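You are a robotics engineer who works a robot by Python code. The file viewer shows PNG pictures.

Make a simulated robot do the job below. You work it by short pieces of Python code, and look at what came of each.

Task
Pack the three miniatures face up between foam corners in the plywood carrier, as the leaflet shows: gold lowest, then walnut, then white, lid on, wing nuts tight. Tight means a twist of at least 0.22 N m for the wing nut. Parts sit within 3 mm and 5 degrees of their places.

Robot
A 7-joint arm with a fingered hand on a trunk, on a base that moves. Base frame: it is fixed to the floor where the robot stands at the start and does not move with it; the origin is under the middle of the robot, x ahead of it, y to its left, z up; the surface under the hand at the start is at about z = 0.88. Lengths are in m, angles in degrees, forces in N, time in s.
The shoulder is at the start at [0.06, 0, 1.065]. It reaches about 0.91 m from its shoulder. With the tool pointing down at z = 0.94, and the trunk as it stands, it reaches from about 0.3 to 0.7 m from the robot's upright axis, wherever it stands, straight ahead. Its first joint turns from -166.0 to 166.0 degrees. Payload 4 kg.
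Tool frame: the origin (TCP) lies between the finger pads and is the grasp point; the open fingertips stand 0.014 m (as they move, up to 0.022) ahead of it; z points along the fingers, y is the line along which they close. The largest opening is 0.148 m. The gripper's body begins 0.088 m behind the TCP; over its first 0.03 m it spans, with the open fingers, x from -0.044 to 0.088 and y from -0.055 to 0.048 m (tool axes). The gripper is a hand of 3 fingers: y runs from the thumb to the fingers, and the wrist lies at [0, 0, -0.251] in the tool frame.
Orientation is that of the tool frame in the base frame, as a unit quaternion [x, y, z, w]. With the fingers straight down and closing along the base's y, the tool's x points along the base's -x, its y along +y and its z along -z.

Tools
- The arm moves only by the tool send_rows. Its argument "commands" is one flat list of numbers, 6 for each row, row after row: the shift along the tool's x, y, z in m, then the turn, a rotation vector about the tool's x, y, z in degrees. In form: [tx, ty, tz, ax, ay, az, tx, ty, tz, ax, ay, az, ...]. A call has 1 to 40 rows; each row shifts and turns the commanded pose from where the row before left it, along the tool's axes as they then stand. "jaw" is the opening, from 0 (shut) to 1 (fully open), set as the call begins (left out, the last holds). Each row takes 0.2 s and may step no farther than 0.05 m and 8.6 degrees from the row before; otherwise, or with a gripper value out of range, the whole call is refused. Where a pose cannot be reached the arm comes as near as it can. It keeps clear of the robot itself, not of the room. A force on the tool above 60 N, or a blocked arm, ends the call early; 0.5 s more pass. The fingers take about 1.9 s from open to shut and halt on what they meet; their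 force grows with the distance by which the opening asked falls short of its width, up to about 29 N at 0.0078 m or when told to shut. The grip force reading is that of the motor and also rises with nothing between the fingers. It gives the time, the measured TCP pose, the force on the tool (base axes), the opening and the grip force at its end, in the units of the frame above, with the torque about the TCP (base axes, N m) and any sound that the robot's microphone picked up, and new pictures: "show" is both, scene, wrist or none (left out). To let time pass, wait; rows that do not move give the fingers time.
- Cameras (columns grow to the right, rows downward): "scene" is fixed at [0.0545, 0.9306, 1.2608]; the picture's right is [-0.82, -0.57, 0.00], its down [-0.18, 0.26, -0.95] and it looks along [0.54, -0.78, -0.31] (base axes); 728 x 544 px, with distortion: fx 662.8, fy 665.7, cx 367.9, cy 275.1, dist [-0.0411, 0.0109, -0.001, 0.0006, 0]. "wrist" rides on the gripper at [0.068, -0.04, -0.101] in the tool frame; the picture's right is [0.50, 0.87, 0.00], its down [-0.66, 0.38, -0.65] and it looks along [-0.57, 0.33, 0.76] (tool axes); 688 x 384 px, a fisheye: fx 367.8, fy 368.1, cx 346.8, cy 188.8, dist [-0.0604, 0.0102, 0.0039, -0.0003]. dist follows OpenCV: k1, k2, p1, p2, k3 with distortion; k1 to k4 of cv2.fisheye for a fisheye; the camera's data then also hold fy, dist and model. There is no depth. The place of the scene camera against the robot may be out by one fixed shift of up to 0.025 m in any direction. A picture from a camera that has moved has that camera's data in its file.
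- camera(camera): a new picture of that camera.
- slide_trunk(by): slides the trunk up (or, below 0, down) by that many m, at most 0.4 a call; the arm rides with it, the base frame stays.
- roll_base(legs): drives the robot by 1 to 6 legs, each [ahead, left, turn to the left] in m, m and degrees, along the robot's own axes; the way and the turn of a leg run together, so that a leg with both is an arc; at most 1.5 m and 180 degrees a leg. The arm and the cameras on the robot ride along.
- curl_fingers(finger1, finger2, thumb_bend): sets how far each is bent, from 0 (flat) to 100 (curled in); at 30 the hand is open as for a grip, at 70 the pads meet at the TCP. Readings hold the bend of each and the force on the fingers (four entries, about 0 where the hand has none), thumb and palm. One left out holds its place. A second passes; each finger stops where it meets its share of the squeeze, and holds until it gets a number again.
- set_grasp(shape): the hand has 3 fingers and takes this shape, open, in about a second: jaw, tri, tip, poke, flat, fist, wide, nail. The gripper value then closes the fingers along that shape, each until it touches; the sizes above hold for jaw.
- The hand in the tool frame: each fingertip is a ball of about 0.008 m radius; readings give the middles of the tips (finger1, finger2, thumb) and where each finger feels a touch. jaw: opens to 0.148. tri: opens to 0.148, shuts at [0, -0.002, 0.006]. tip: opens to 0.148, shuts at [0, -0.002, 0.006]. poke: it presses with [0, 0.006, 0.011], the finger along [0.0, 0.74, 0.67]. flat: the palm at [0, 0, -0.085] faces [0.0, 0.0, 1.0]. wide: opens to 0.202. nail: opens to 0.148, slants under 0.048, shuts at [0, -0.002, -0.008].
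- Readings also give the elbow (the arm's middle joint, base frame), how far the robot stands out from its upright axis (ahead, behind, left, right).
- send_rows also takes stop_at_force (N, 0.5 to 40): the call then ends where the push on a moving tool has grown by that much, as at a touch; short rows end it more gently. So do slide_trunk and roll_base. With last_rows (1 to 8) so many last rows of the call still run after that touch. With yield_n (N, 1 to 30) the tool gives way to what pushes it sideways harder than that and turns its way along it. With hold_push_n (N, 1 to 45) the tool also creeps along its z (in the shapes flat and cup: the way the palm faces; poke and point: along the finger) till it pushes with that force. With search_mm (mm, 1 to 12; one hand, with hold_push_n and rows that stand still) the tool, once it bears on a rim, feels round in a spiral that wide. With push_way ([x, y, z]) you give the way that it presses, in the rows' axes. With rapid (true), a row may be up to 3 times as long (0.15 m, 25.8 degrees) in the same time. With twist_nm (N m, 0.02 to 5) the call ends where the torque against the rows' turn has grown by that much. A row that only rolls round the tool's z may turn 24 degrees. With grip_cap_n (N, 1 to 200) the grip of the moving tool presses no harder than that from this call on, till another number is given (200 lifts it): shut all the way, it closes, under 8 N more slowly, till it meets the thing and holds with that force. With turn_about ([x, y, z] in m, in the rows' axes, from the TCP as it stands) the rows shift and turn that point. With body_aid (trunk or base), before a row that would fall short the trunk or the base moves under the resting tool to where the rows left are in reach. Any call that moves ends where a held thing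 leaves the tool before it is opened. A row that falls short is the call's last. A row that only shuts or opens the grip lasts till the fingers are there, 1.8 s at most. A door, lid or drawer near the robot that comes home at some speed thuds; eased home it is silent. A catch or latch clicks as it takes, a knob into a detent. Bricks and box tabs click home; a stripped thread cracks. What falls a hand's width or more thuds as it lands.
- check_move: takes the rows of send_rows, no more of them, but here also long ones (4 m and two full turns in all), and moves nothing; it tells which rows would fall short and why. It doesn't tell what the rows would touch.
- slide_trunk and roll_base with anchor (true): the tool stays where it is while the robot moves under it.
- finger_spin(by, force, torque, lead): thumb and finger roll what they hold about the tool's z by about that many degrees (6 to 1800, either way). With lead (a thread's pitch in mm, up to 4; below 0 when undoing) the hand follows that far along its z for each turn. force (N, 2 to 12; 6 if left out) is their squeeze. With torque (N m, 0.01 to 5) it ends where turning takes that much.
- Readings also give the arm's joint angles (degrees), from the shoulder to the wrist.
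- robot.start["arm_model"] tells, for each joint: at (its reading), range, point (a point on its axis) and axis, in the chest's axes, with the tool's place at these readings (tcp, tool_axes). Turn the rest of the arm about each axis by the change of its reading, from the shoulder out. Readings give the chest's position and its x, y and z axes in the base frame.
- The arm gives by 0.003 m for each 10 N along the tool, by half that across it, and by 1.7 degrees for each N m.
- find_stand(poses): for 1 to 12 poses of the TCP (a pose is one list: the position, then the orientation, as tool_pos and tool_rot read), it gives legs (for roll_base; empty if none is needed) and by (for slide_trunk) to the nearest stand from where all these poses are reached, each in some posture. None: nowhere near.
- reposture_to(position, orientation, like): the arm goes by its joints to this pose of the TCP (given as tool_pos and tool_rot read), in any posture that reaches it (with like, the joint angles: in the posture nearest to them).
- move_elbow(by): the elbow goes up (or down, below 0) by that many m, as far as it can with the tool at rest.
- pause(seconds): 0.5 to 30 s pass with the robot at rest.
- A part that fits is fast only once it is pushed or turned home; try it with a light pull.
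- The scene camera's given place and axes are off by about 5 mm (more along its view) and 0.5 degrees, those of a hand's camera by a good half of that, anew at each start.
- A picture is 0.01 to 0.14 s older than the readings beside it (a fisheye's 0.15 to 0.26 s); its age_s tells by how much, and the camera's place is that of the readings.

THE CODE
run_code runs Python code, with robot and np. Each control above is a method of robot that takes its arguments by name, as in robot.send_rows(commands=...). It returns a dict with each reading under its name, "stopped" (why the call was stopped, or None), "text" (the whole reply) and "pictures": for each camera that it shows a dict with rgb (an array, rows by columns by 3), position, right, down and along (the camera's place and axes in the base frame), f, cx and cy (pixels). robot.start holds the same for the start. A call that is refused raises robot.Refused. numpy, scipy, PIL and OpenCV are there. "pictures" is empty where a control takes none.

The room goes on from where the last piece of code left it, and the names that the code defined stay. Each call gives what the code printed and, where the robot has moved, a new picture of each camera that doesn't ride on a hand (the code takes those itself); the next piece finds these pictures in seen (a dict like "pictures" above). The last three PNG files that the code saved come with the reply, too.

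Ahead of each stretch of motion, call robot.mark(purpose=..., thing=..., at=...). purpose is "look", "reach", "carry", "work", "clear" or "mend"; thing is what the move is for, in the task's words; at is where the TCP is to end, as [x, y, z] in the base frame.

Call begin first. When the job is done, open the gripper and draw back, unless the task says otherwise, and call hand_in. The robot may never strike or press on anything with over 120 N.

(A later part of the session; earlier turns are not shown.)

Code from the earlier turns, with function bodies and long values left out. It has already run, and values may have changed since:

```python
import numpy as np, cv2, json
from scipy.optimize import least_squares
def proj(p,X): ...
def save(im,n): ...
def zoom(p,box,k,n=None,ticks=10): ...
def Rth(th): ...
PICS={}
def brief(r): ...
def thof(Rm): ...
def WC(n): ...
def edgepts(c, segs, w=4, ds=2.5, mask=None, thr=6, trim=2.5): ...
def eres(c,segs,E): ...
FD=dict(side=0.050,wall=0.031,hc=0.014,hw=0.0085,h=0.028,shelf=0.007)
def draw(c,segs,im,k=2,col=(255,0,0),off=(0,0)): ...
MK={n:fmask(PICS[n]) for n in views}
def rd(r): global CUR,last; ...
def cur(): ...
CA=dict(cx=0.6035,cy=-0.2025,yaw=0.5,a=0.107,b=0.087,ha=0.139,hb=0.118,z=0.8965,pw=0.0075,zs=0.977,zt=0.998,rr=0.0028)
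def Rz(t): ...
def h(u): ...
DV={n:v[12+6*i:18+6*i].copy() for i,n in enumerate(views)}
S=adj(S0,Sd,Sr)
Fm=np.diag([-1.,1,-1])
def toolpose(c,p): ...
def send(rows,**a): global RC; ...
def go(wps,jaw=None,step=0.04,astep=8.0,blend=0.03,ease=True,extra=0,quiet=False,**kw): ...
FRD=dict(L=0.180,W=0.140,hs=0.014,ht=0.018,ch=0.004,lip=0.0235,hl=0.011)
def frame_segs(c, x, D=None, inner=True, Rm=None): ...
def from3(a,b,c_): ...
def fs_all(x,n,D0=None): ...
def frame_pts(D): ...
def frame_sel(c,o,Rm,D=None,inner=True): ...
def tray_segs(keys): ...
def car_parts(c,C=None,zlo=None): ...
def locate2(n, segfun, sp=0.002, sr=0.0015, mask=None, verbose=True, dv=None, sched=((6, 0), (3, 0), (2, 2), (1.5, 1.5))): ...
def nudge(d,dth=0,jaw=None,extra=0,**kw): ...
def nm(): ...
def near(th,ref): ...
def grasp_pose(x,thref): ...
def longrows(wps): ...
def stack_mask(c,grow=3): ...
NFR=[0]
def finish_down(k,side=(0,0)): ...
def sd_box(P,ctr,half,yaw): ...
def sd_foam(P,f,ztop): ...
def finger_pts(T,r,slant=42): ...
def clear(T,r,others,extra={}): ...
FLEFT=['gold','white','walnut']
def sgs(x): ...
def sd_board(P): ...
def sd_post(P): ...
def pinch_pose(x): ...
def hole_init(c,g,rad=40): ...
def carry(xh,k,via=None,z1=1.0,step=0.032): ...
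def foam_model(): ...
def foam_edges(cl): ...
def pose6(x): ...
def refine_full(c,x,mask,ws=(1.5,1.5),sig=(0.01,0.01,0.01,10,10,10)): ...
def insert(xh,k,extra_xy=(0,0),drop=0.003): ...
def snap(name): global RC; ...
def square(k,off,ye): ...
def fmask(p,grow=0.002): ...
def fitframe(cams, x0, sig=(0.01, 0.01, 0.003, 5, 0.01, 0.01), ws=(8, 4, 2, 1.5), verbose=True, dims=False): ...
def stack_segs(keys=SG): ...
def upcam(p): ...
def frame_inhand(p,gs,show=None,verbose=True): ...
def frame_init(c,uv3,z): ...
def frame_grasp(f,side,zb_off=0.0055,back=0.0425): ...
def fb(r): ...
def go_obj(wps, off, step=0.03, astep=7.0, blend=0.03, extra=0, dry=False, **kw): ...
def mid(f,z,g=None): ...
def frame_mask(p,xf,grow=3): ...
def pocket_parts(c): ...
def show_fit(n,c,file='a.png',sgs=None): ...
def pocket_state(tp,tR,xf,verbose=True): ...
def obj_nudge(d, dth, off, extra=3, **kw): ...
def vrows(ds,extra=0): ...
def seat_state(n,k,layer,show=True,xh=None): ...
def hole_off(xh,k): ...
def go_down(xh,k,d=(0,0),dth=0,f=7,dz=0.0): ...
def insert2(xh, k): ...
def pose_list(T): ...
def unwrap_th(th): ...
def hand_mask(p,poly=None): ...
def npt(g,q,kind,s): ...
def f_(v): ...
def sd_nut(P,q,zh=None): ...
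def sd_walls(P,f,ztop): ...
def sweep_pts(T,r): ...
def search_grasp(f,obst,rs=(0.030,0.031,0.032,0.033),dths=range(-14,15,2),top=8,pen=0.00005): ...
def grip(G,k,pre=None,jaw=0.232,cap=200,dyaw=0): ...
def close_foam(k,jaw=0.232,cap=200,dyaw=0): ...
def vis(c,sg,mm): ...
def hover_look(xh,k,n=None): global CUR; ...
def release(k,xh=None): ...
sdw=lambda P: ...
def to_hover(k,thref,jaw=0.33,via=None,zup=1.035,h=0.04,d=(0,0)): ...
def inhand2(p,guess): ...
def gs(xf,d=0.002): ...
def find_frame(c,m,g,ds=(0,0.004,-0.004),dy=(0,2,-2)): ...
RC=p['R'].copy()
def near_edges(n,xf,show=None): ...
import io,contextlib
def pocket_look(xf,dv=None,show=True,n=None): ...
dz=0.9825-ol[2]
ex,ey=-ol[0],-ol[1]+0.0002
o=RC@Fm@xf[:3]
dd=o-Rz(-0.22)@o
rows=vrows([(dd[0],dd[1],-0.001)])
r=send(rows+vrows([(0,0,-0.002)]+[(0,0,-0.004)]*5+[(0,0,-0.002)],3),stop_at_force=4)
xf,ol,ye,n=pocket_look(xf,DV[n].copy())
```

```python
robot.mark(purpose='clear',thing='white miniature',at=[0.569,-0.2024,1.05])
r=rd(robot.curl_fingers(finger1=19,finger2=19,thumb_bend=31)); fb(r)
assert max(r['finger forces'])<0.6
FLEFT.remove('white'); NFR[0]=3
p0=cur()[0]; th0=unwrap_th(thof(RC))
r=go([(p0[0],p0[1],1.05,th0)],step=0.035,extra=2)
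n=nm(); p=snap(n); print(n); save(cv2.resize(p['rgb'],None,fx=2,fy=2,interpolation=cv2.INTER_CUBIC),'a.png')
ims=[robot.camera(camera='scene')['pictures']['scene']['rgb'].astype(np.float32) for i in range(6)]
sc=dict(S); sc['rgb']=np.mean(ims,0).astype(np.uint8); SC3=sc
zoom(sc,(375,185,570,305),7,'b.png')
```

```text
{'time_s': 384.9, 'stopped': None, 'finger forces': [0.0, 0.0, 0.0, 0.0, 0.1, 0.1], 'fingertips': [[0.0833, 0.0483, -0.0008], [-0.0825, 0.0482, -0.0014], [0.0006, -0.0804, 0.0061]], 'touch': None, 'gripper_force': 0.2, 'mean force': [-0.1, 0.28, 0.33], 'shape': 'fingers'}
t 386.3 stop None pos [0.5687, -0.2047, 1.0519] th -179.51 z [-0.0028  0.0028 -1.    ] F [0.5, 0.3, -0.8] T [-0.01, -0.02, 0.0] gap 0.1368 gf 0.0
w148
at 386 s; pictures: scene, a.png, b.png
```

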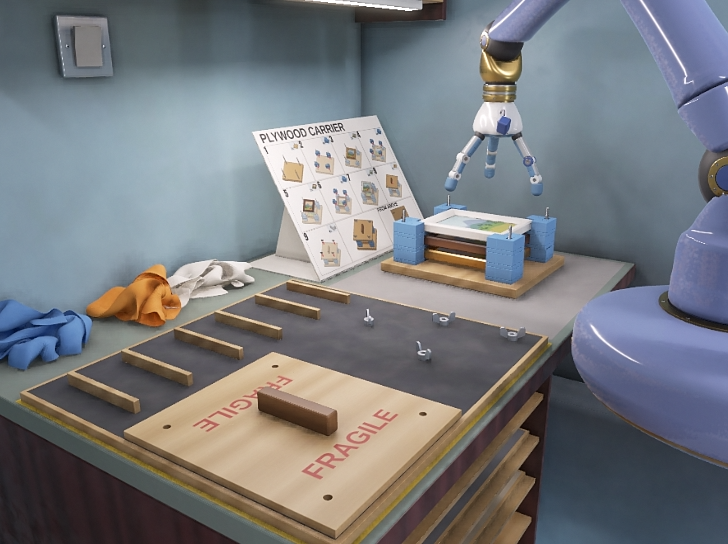

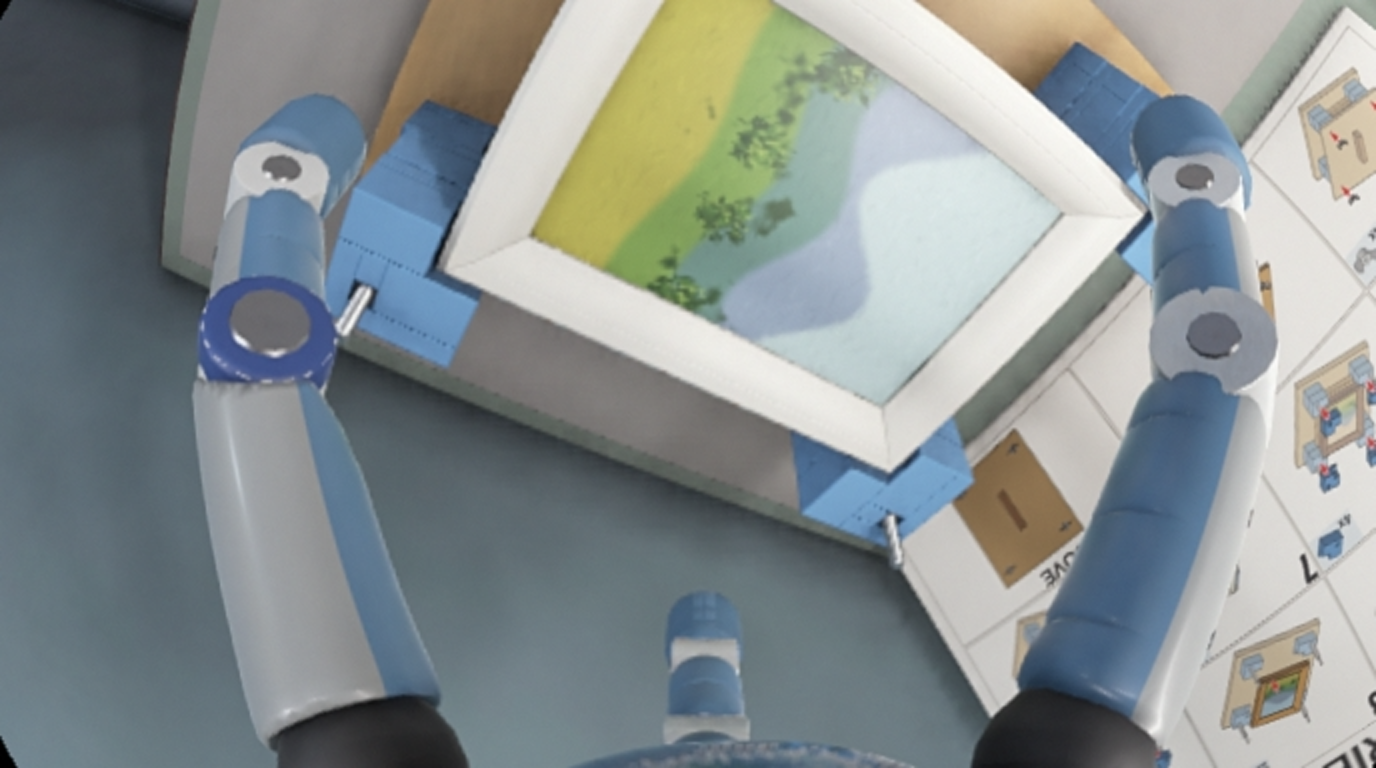

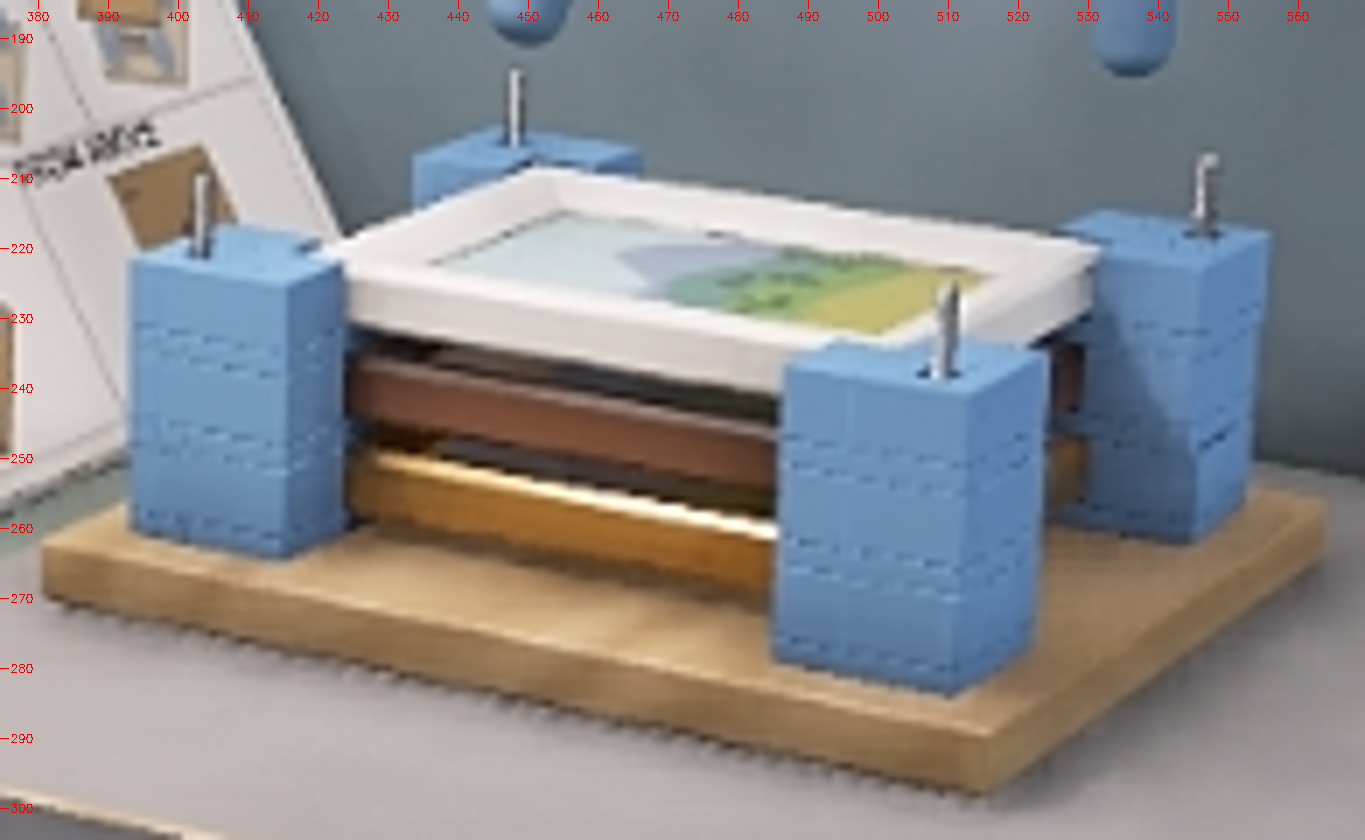

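```python
def lid_segs(x,handle=True):
    cx,cy,z,yaw,a,b,hl,hw,hh=x[:9]; Rm=Rz(yaw); o=np.array([cx,cy,z])
    B=[o+Rm@[i*a,j*b,0] for i,j in((1,1),(1,-1),(-1,-1),(-1,1))]; Hh=[o+Rm@[i*hl,j*hw,hh] for i,j in((1,1),(1,-1),(-1,-1),(-1,1))]; H0=[q-[0,0,hh] for q in Hh]
    return np.array([(B[i],B[(i+1)%4]) for i in range(4)]+([(Hh[i],Hh[(i+1)%4]) for i in range(4)]+[(H0[i],H0[(i+1)%4]) for i in range(4)]+[(H0[i],Hh[i]) for i in range(4)] if handle else []))
def lid_holes(x): return np.array([np.array(x[:3])+Rz(x[3])@[i*0.1083,j*0.0879,0] for i,j in((1,1),(1,-1),(-1,-1),(-1,1))])
LD=np.array([0.492,0.455,0.897,1.0,0.14,0.12,0.045,0.01,0.025])
tiles=[]
for nn in ['w72','w102','w86','w110']:
    c=WC(nn); im=PICS[nn]['rgb'].copy(); im=cv2.resize(im,None,fx=2,fy=2,interpolation=cv2.INTER_CUBIC); draw(c,lid_segs(LD),im)
    for u in proj(c,lid_holes(LD)): cv2.circle(im,(int(u[0]*2),int(u[1]*2)),3,(0,200,0),1)
    tiles.append(im)
save(np.vstack(tiles[:2]),'a.png'); save(np.vstack(tiles[2:]),'b.png')
im=zoom(SC3,(230,370,370,450),9); save(im,'c.png')
```

```text
at 386 s; pictures: a.png, b.png, c.png
```

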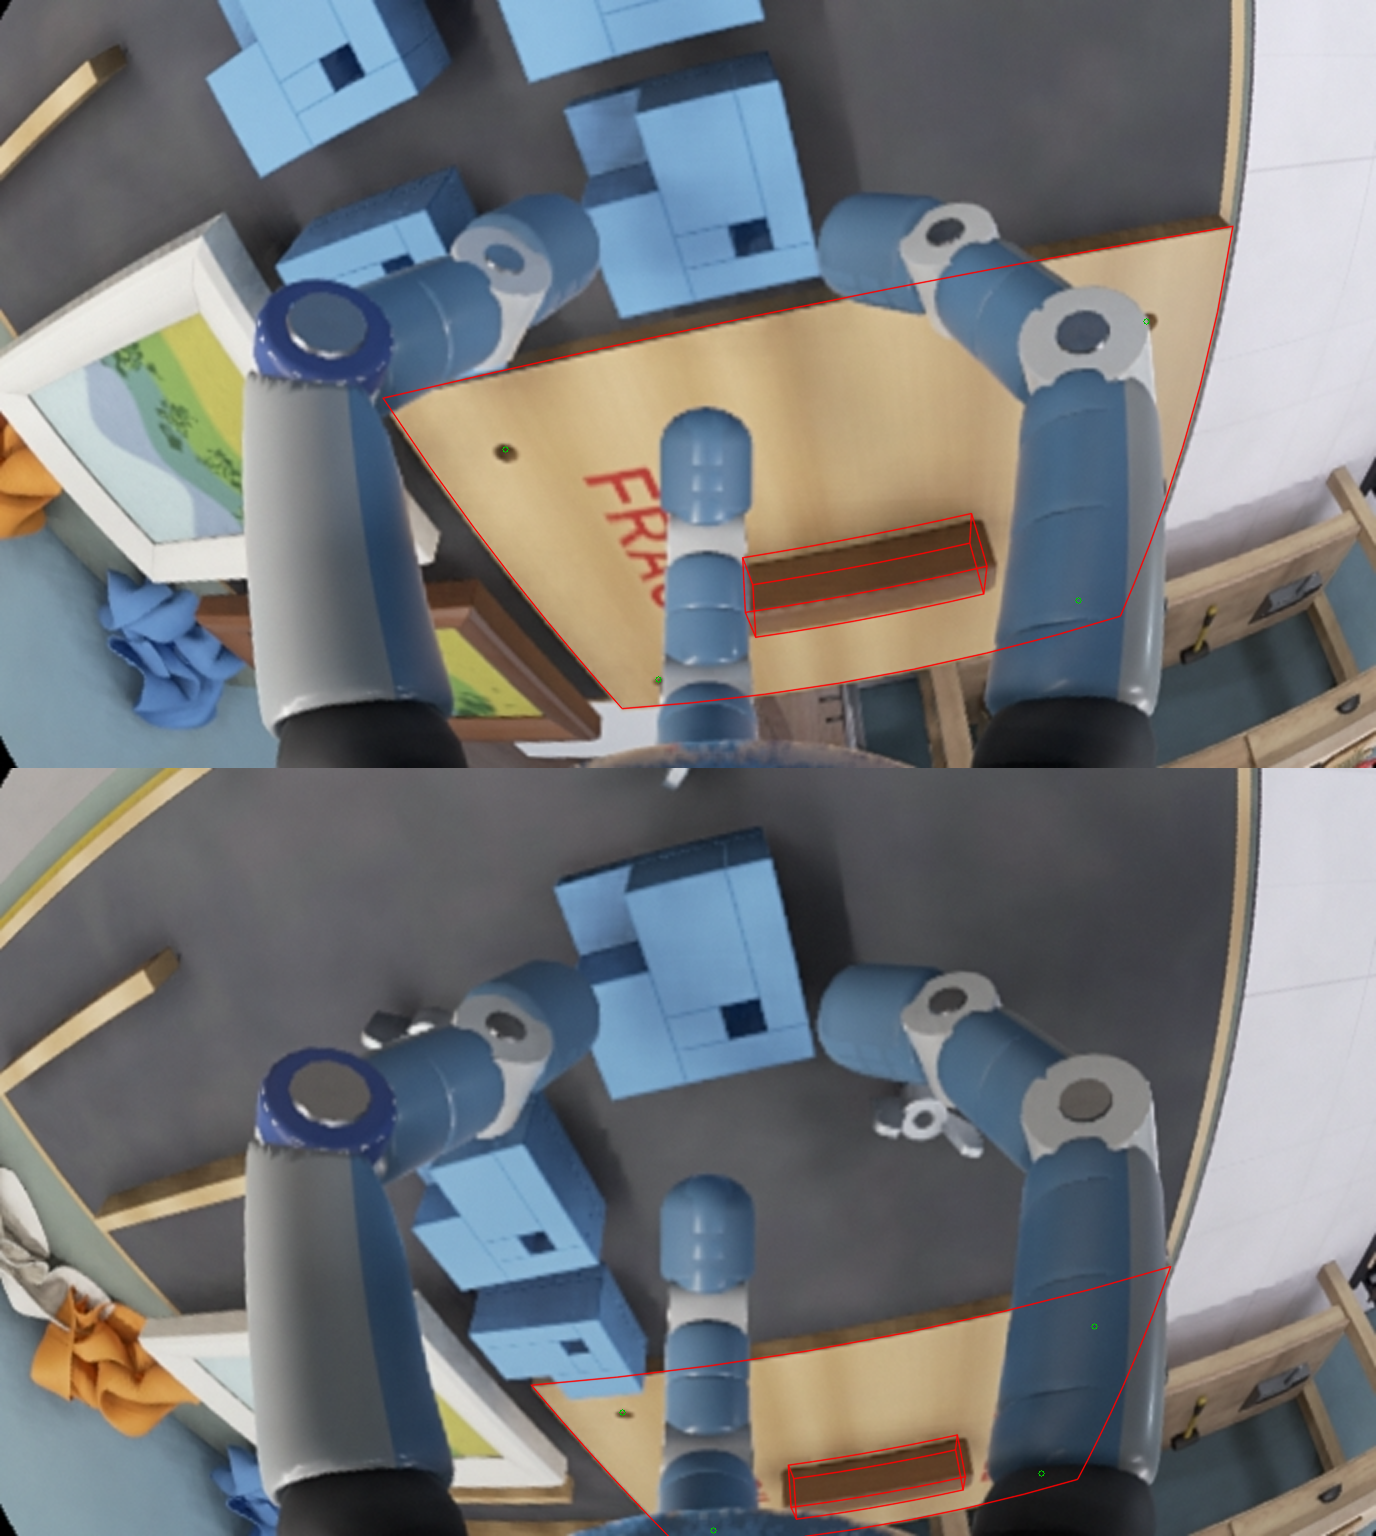

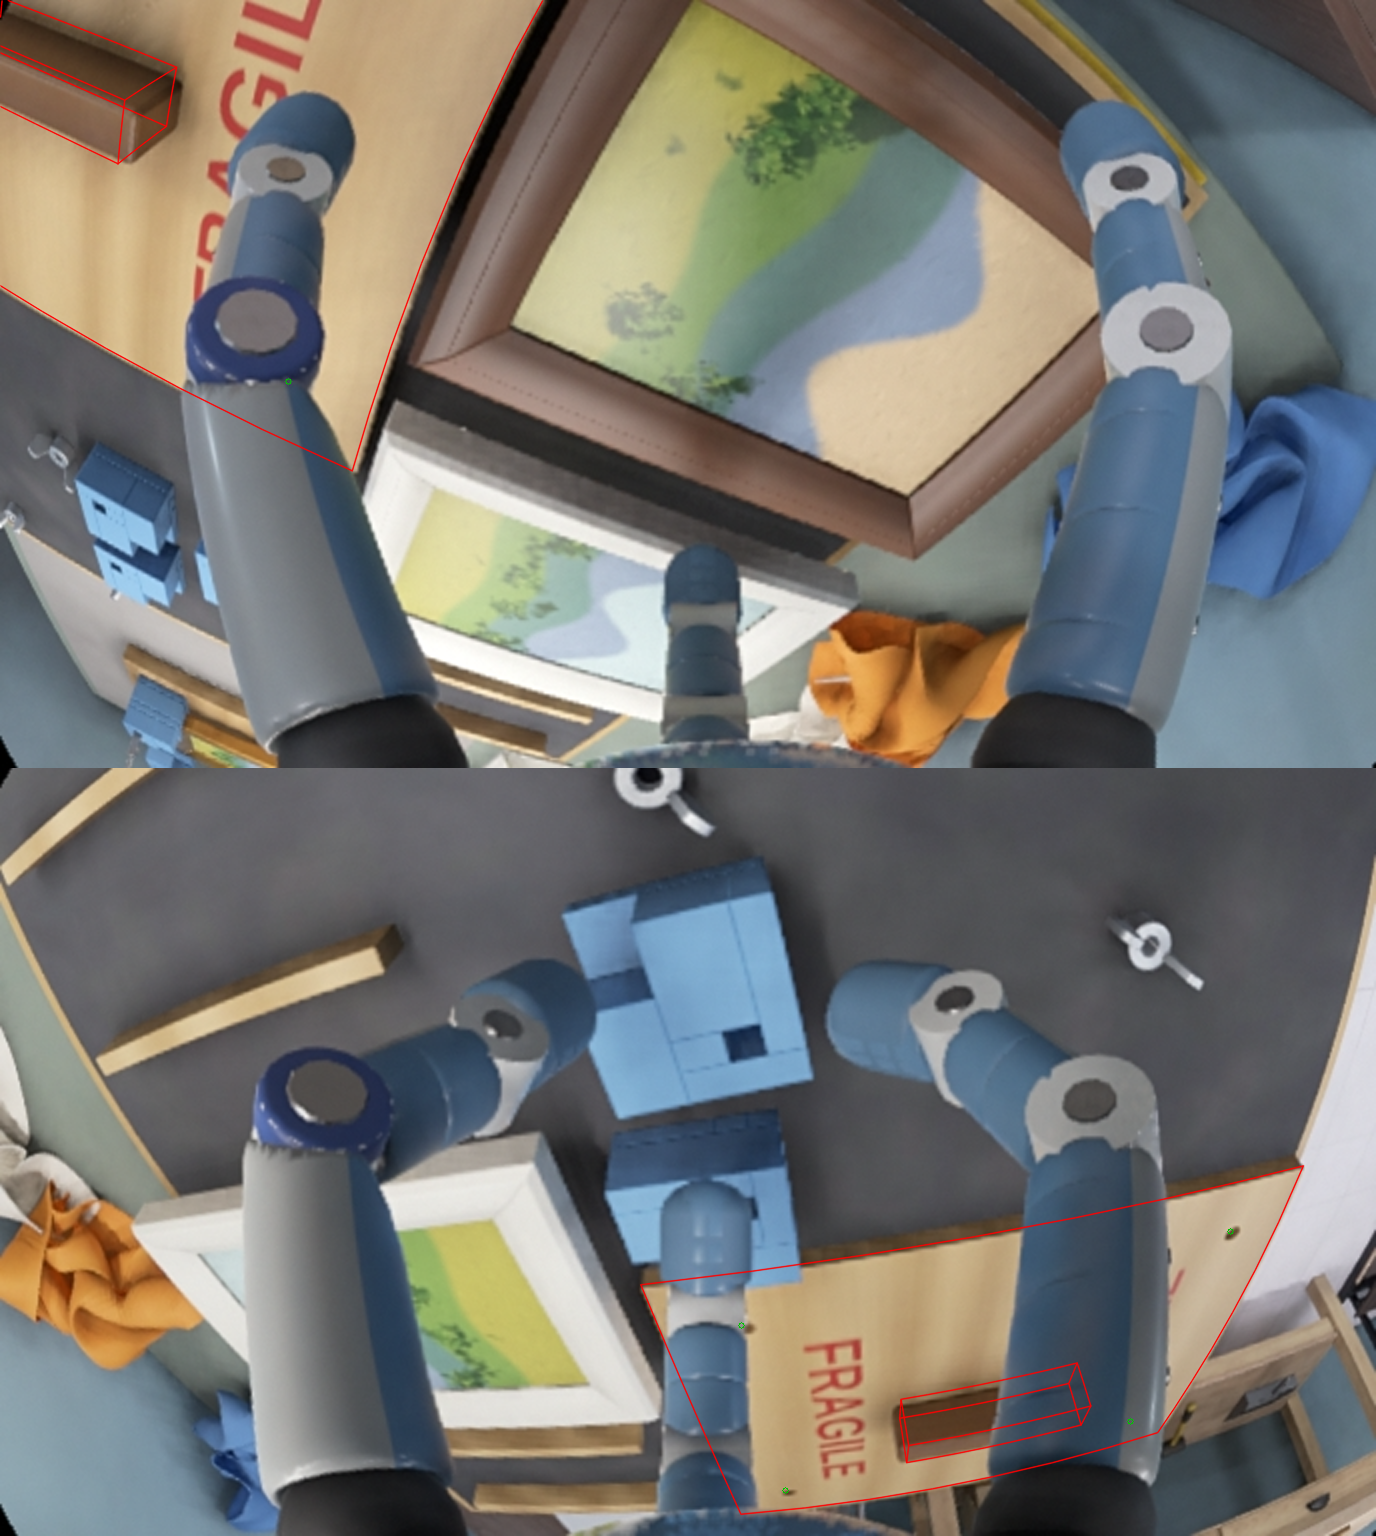

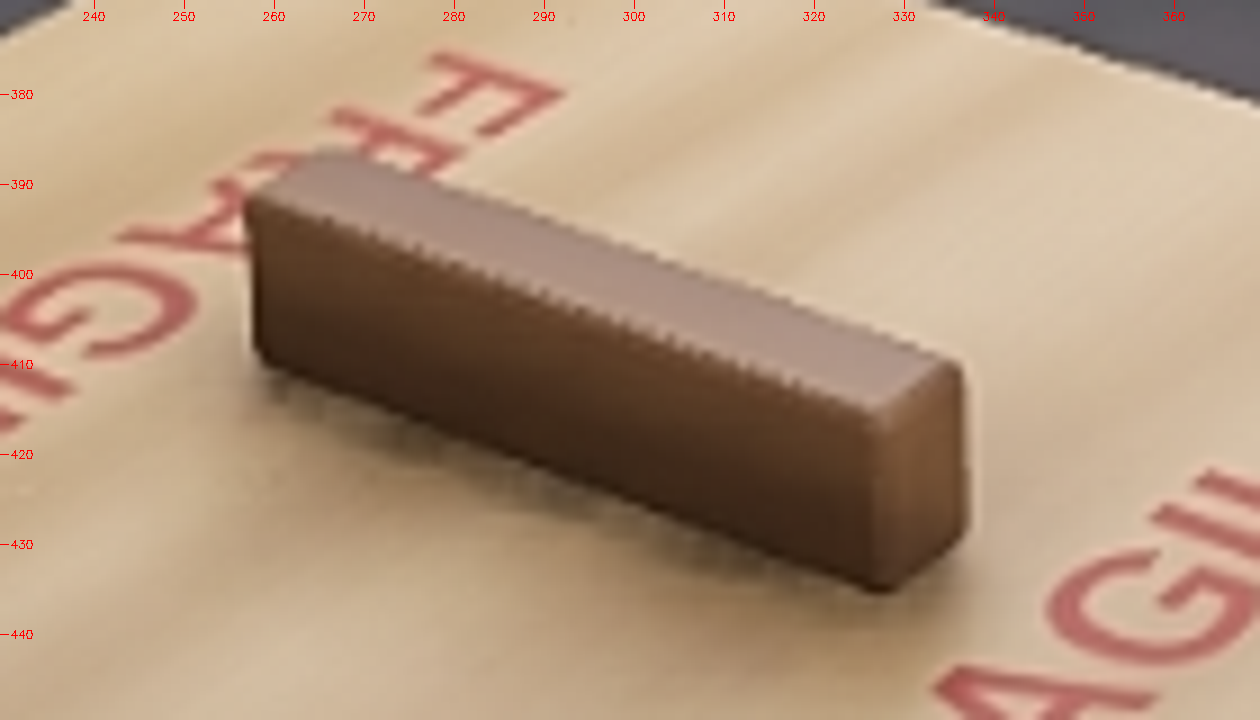

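```python
def lid_vis(c,x):
    sg=lid_segs(x); cl=Rz(x[3]).T@(c['position']-np.array(x[:3])); N=np.array([(1,0),(0,-1),(-1,0),(0,1.)]); hs=[x[6],x[7],x[6],x[7]]
    v=[cl[:2]@N[i]>hs[i] for i in range(4)]; idx=list(range(4))
    idx+=[4+i for i in range(4) if not v[i]]+[8+i for i in range(4) if v[i]]+[12+i for i in range(4) if v[i]!=v[i-1]]
    return idx
cams=[(SC3,None)]+[(WC(nn),fmask(PICS[nn])) for nn in ['w72','w102','w86','w110','w95','w119','w79']]
x=np.r_[LD[:6],0.048,0.008,0.024,np.zeros(2*len(cams))]; x0=x.copy()
def xi(x,i): y=x[:9].copy(); y[:2]+=x[9+2*i:11+2*i]; return y
for w_ in (5,3,2,1.5):
    I=[lid_vis(c,xi(x,i)) for i,(c,m) in enumerate(cams)]; Es=[edgepts(c,lid_segs(xi(x,i))[I[i]],w=w_,mask=m,thr=5) for i,(c,m) in enumerate(cams)]
    o=least_squares(lambda x:np.concatenate([eres(c,lid_segs(xi(x,i))[I[i]],Es[i]) for i,(c,m) in enumerate(cams)]+[x[9:]/0.001]),x,loss='cauchy',f_scale=0.25*w_,x_scale=np.r_[.001,.001,.001,1,np.ones(len(x)-4)*.001]); x=o.x
print(x[:9].round(4),(x[9:].reshape(-1,2)*1e3).round(1).tolist(),np.median(np.abs(o.fun))); LD=x[:9].copy(); print(CA)
im=cv2.resize(SC3['rgb'],None,fx=2,fy=2,interpolation=cv2.INTER_CUBIC); draw(SC3,lid_segs(xi(x,0))[I[0]],im); save(im[660:1088,200:980],'a.png')
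c=WC('w138'); zoom(PICS['w138'],(170,5,215,45),14,'b.png')
```

```text
[0.4912 0.4539 0.8989 1.2447 0.1401 0.1194 0.0487 0.007  0.0245] [[-1.3, 5.9], [0.0, -0.0], [-0.8, -2.0], [2.1, 1.4], [1.6, -0.2], [-1.3, 0.7], [0.4, 0.7], [-0.0, -0.4]] 0.15550544735248314
{'cx': np.float64(0.6040601245878124), 'cy': np.float64(-0.20499035844642546), 'yaw': np.float64(-0.5170337447095436), 'a': np.float64(0.1083115124635268), 'b': np.float64(0.08786485260267309), 'ha': np.float64(0.14015435495323497), 'hb': np.float64(0.12006975782477336), 'z': np.float64(0.8943627357848669), 'pw': 0.0074, 'zs': 0.9725, 'zt': 0.9955, 'rr': 0.003}
at 386 s; pictures: a.png, b.png
```

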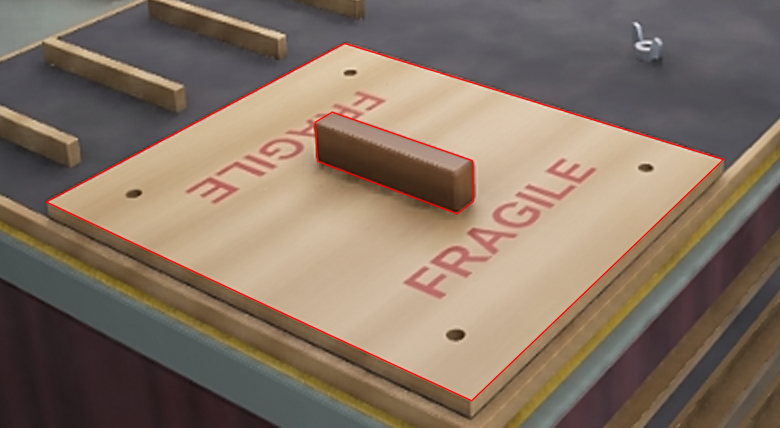

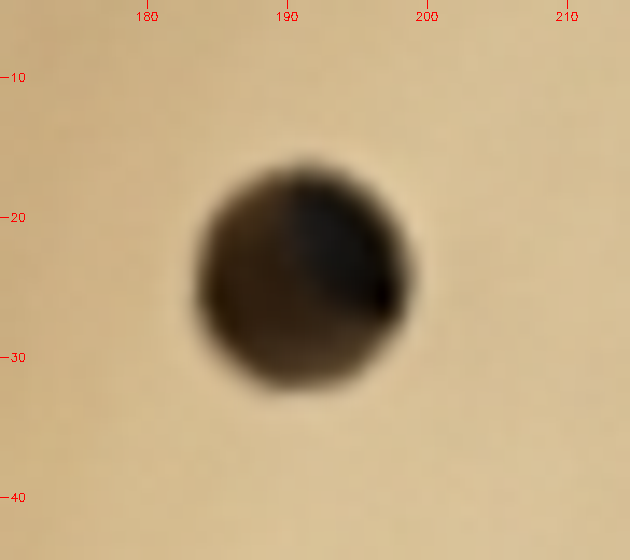

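```python
LD[7]=0.0078
def lid_grasp(x,dz=0.0175): th=x[3]-90; return np.r_[np.array(x[:3])-Rth(th)@Fm@np.array([0,-0.0052,0])+[0,0,dz],th]
Tl=lid_grasp(LD); print(Tl)
robot.mark(purpose='reach',thing='lid',at=[float(t) for t in Tl[:3]])
p0=cur()[0]; th0=unwrap_th(thof(RC))
r=go([(p0[0]+0.82*(Tl[0]-p0[0]),p0[1]+0.82*(Tl[1]-p0[1]),1.04,th0+0.9*(Tl[3]-th0)),(Tl[0],Tl[1],0.955,Tl[3])],jaw=0.36,blend=0.04,extra=3)
n=nm(); p=snap(n); c=WC(n); MK[n]=fmask(p); print(n)
def fitlid(c,m,x0,sig=(0.01,0.01,0.003,5,0.01,0.01),ws=(10,6,3,2,1.5),verbose=True):
    # x: centre of the top face, yaw, two tilts
    x0=np.r_[x0,0,0][:6].astype(float); x=x0.copy(); L0=lid_segs(np.r_[0,0,0,0,LD[4:9]])
    def sgs(x,I): return (L0@pose6(x).T+x[:3])[I]
    for w_ in ws:
        I=lid_vis(c,np.r_[x[:4],LD[4:9]]); sg=np.concatenate([vis(c,sgs(x,[i]),m) for i in I]); loc=(sg-x[:3])@pose6(x); E=edgepts(c,sg,w=w_,mask=m,thr=4)
        o=least_squares(lambda x:np.r_[eres(c,loc@pose6(x).T+x[:3],E),0.5*(x-x0)/np.array(sig)],x,loss='cauchy',f_scale=0.2*w_,x_scale=[.001,.001,.001,1,1,1]); x=o.x
    if verbose: print('lid',x[:3].round(4),x[3:].round(2),'n',len(E[0]),'med %.2f'%np.median(np.abs(o.fun[:-6])))
    return x,loc@pose6(x).T+x[:3]
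x,sg=fitlid(c,MK[n],LD[:4]); im=cv2.resize(p['rgb'],None,fx=2,fy=2,interpolation=cv2.INTER_CUBIC); draw(c,sg,im)
for u in proj(c,lid_holes(x)): cv2.circle(im,(int(u[0]*2+1),int(u[1]*2+1)),3,(0,255,0),1)
save(im,'a.png')
```

```text
[  0.49106407   0.4591405    0.91640601 -88.75534055]
t 390.9 stop None pos [0.4931, 0.4623, 0.9528] th -88.74 z [ 0.004  0.    -1.   ] F [0.4, 0.2, -0.1] T [-0.02, -0.02, 0.01] gap 0.0515 gf 0.1
w149
lid [0.4909 0.456  0.898 ] [ 1.17 -0.23 -0.  ] n 412 med 0.12
at 391 s; pictures: scene, a.png
```

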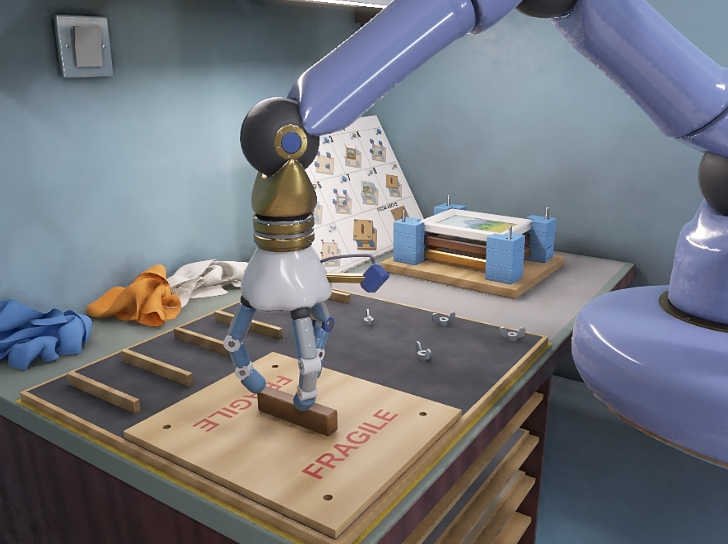

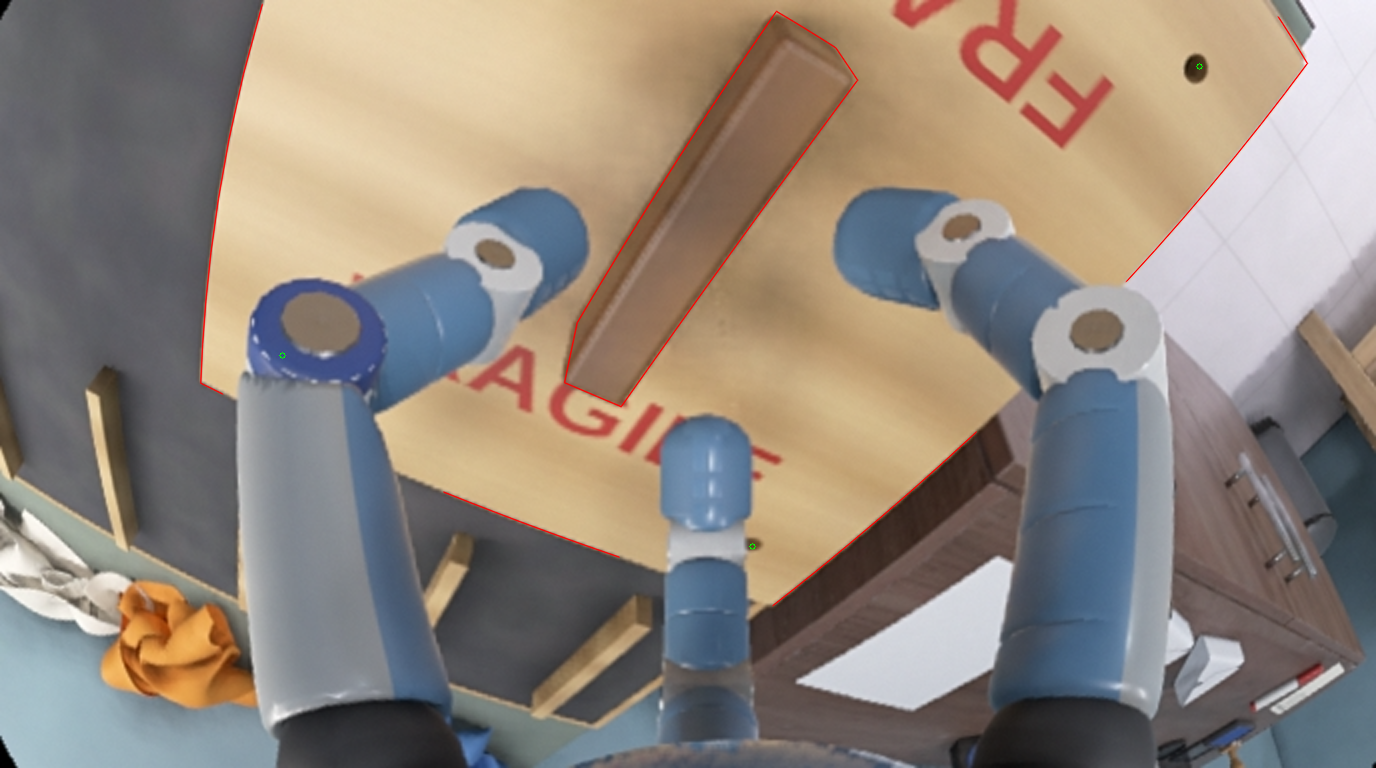

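```python
Tl=lid_grasp(x,0.0175); print(Tl)
r=go([(Tl[0],Tl[1],0.94,Tl[3]),Tl],step=0.012,blend=0.004,stop_at_force=4,extra=2); fb(r)
n=nm(); p=snap(n); xl,sg=fitlid(upcam(p),fmask(p),[0,-0.005,-0.0175,180,0,0],sig=(0.005,0.005,0.003,2,1,1))
assert abs(xl[1]+0.005)<0.003 and abs(xl[0])<0.004
r=send([0]*12,jaw=0.10,grip_cap_n=200); fb(r); brief(r)
n=nm(); p=snap(n); c=upcam(p); xl,sg=fitlid(c,fmask(p),xl,sig=(0.005,0.005,0.003,2,1,1))
im=cv2.resize(p['rgb'],None,fx=2,fy=2,interpolation=cv2.INTER_CUBIC); draw(c,sg,im)
for u in proj(c,lid_holes(np.zeros(4))@pose6(xl).T+xl[:3]): cv2.circle(im,(int(u[0]*2+1),int(u[1]*2+1)),3,(0,255,0),1)
save(im,'a.png')
```

```text
[  0.49080657   0.46123029   0.91545427 -88.83394136]
t 393.1 stop None pos [0.4901, 0.4631, 0.9179] th -88.74 z [ 0.004  0.    -1.   ] F [-0.1, -0.4, 0.7] T [0.01, -0.02, 0.01] gap 0.0515 gf 0.1
{'time_s': 393.1, 'stopped': None, 'finger forces': [0.1, 0.0, 0.0, 0.0, 0.1, 0.0], 'fingertips': [[0.0308, 0.0168, 0.0057], [-0.0298, 0.0166, 0.0061], [-0.0001, -0.0343, 0.0055]], 'touch': None, 'gripper_force': 0.1, 'mean force': [0.1, 0.0, 0.11], 'shape': 'jaw'}
lid [ 0.002  -0.0067 -0.0193] [179.94   0.25   0.3 ] n 443 med 0.12
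{'time_s': 395.5, 'stopped': None, 'finger forces': [14.5, 15.2, 0.1, 0.0, 25.7, 0.1], 'fingertips': [[0.0066, 0.0076, 0.002], [-0.0062, 0.0082, 0.002], [0.0004, -0.0197, 0.0059]], 'touch': [[0.0058, 0.003, 0.0029], [-0.0044, 0.0031, 0.0046], [-0.0004, -0.015, 0.006]], 'gripper_force': 19.5, 'mean force': [-0.04, 0.06, 0.03], 'shape': 'jaw'}
t 395.5 stop None pos [0.4903, 0.4628, 0.9176] th -88.74 z [ 0.004 -0.002 -1.   ] F [-0.2, 0.3, 0.4] T [-0.01, -0.02, -0.02] gap 0.0199 gf 19.5
lid [ 0.0018 -0.0055 -0.0186] [179.84   0.51   0.29] n 397 med 0.15
at 396 s; pictures: scene, a.png
```

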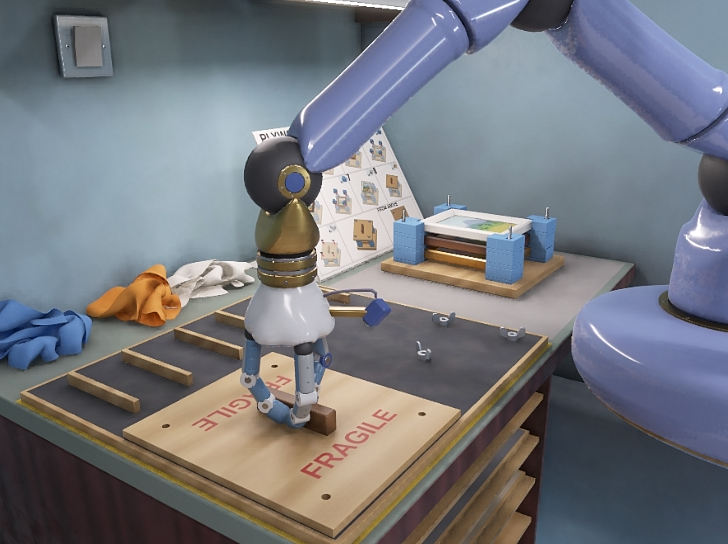

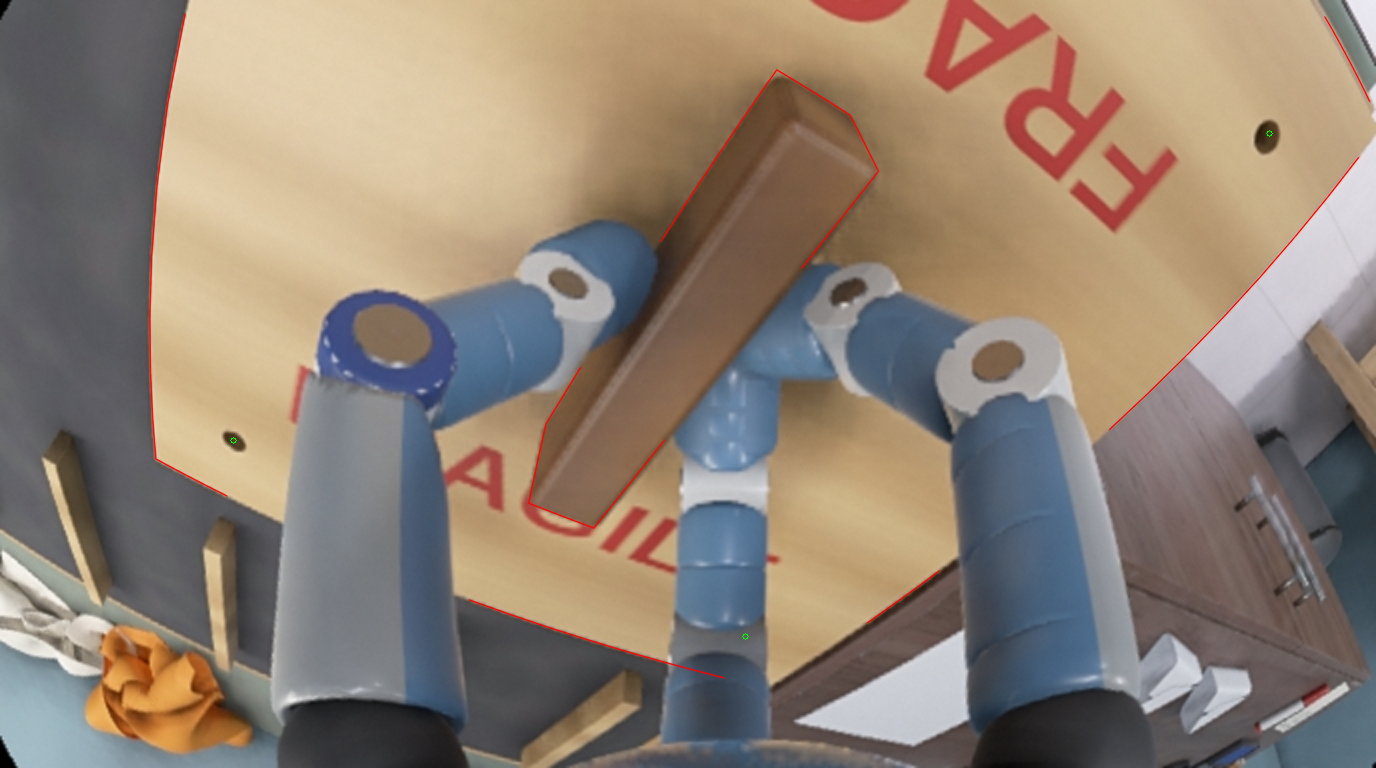

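```python
robot.mark(purpose='carry',thing='lid',at=[0.604,-0.2,1.002])
r=send(vrows([(0,0,0.004),(0,0,0.008)],4)); brief(r); fb(r)
LD[4]=0.140; LD[5]=0.120
def lid_inhand(p,xl,show='a.png'):
    c=upcam(p); m=fmask(p,grow=0.001); m[368:]=1; xl,sg=fitlid(c,m,xl,sig=(0.005,0.005,0.003,2,2,2))
    if show:
        im=cv2.resize(p['rgb'],None,fx=2,fy=2,interpolation=cv2.INTER_CUBIC); draw(c,sg,im)
        for u in proj(c,lid_holes(np.zeros(4))@pose6(xl).T+xl[:3]): cv2.circle(im,(int(u[0]*2+1),int(u[1]*2+1)),3,(0,255,0),1)
        save(im,show)
    return xl
n=nm(); p=snap(n); xl=lid_inhand(p,xl); print(n)
```

```text
t 397.9 stop None pos [0.4895, 0.4616, 0.9283] th -88.74 z [ 0.004  0.    -1.   ] F [0.3, -0.1, -4.1] T [-0.01, 0.02, 0.0] gap 0.0186 gf 15.1
{'time_s': 397.9, 'stopped': None, 'finger forces': [11.6, 11.9, 0.0, 0.0, 15.1, 0.1], 'fingertips': [[0.0058, 0.0088, 0.0019], [-0.0065, 0.0089, 0.0014], [0.0001, -0.0202, 0.0074]], 'touch': [[0.0039, 0.005, 0.0023], [-0.004, 0.0054, 0.0026], [0.0002, -0.0147, 0.006]], 'gripper_force': 15.1, 'mean force': [-0.02, -0.04, -3.75], 'shape': 'jaw'}
lid [ 0.0024 -0.0047 -0.0198] [180.14   3.64   1.34] n 387 med 0.12
w152
at 398 s; pictures: scene, a.png
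```

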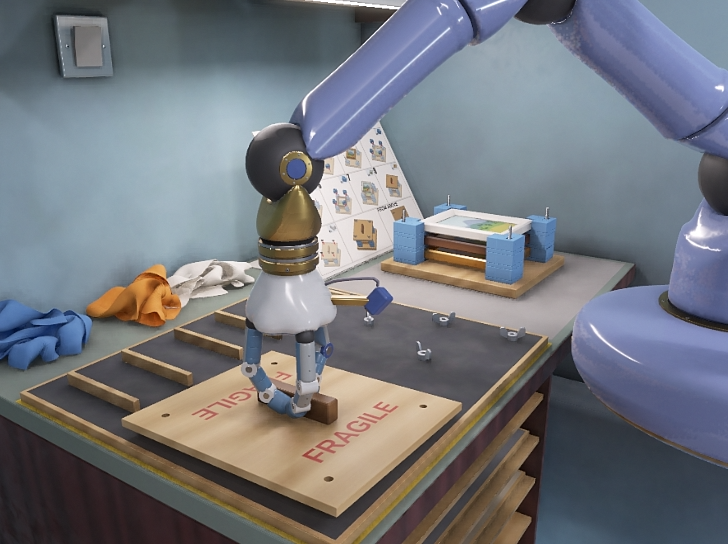

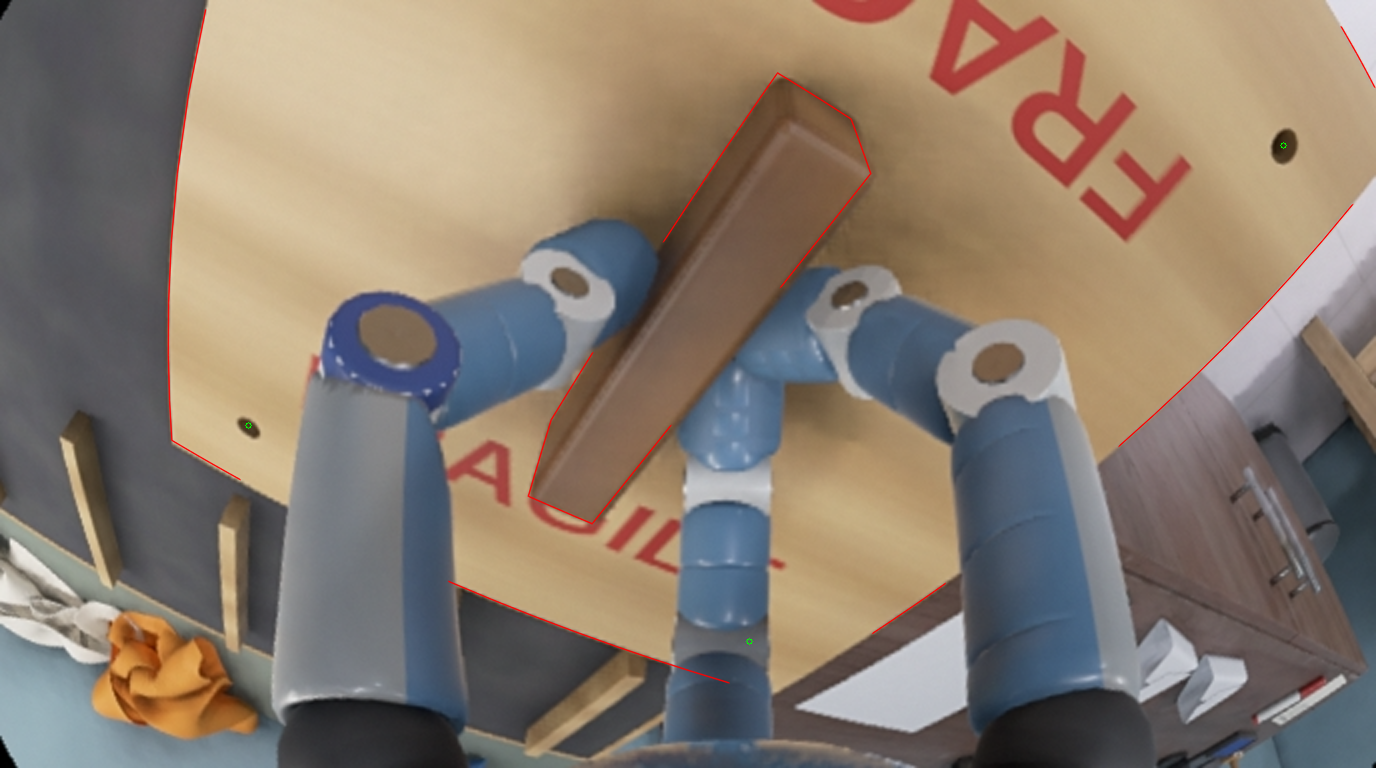

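```python
r=send(vrows([(0,0,0.005),(0,0,0.005)],7)); brief(r); fb(r)
n=nm(); p=snap(n); xl=lid_inhand(p,xl); print(n)
```

```text
t 399.7 stop None pos [0.488, 0.4615, 0.9398] th -88.74 z [ 0.004  0.    -1.   ] F [-0.1, -0.9, -3.9] T [0.01, 0.01, -0.01] gap 0.0186 gf 14.7
{'time_s': 399.7, 'stopped': None, 'finger forces': [11.5, 11.6, 0.0, 0.0, 15.0, 0.0], 'fingertips': [[0.0058, 0.0088, 0.0019], [-0.0065, 0.0089, 0.0014], [0.0001, -0.0202, 0.0074]], 'touch': [[0.0029, 0.0056, 0.0029], [-0.0038, 0.004, 0.0031], [-0.0001, -0.0148, 0.0054]], 'gripper_force': 14.7, 'mean force': [-0.1, -0.02, -3.58], 'shape': 'jaw'}
lid [ 0.0019 -0.0046 -0.0199] [180.24   3.73   1.42] n 385 med 0.16
w153
at 400 s; pictures: scene, a.png
```

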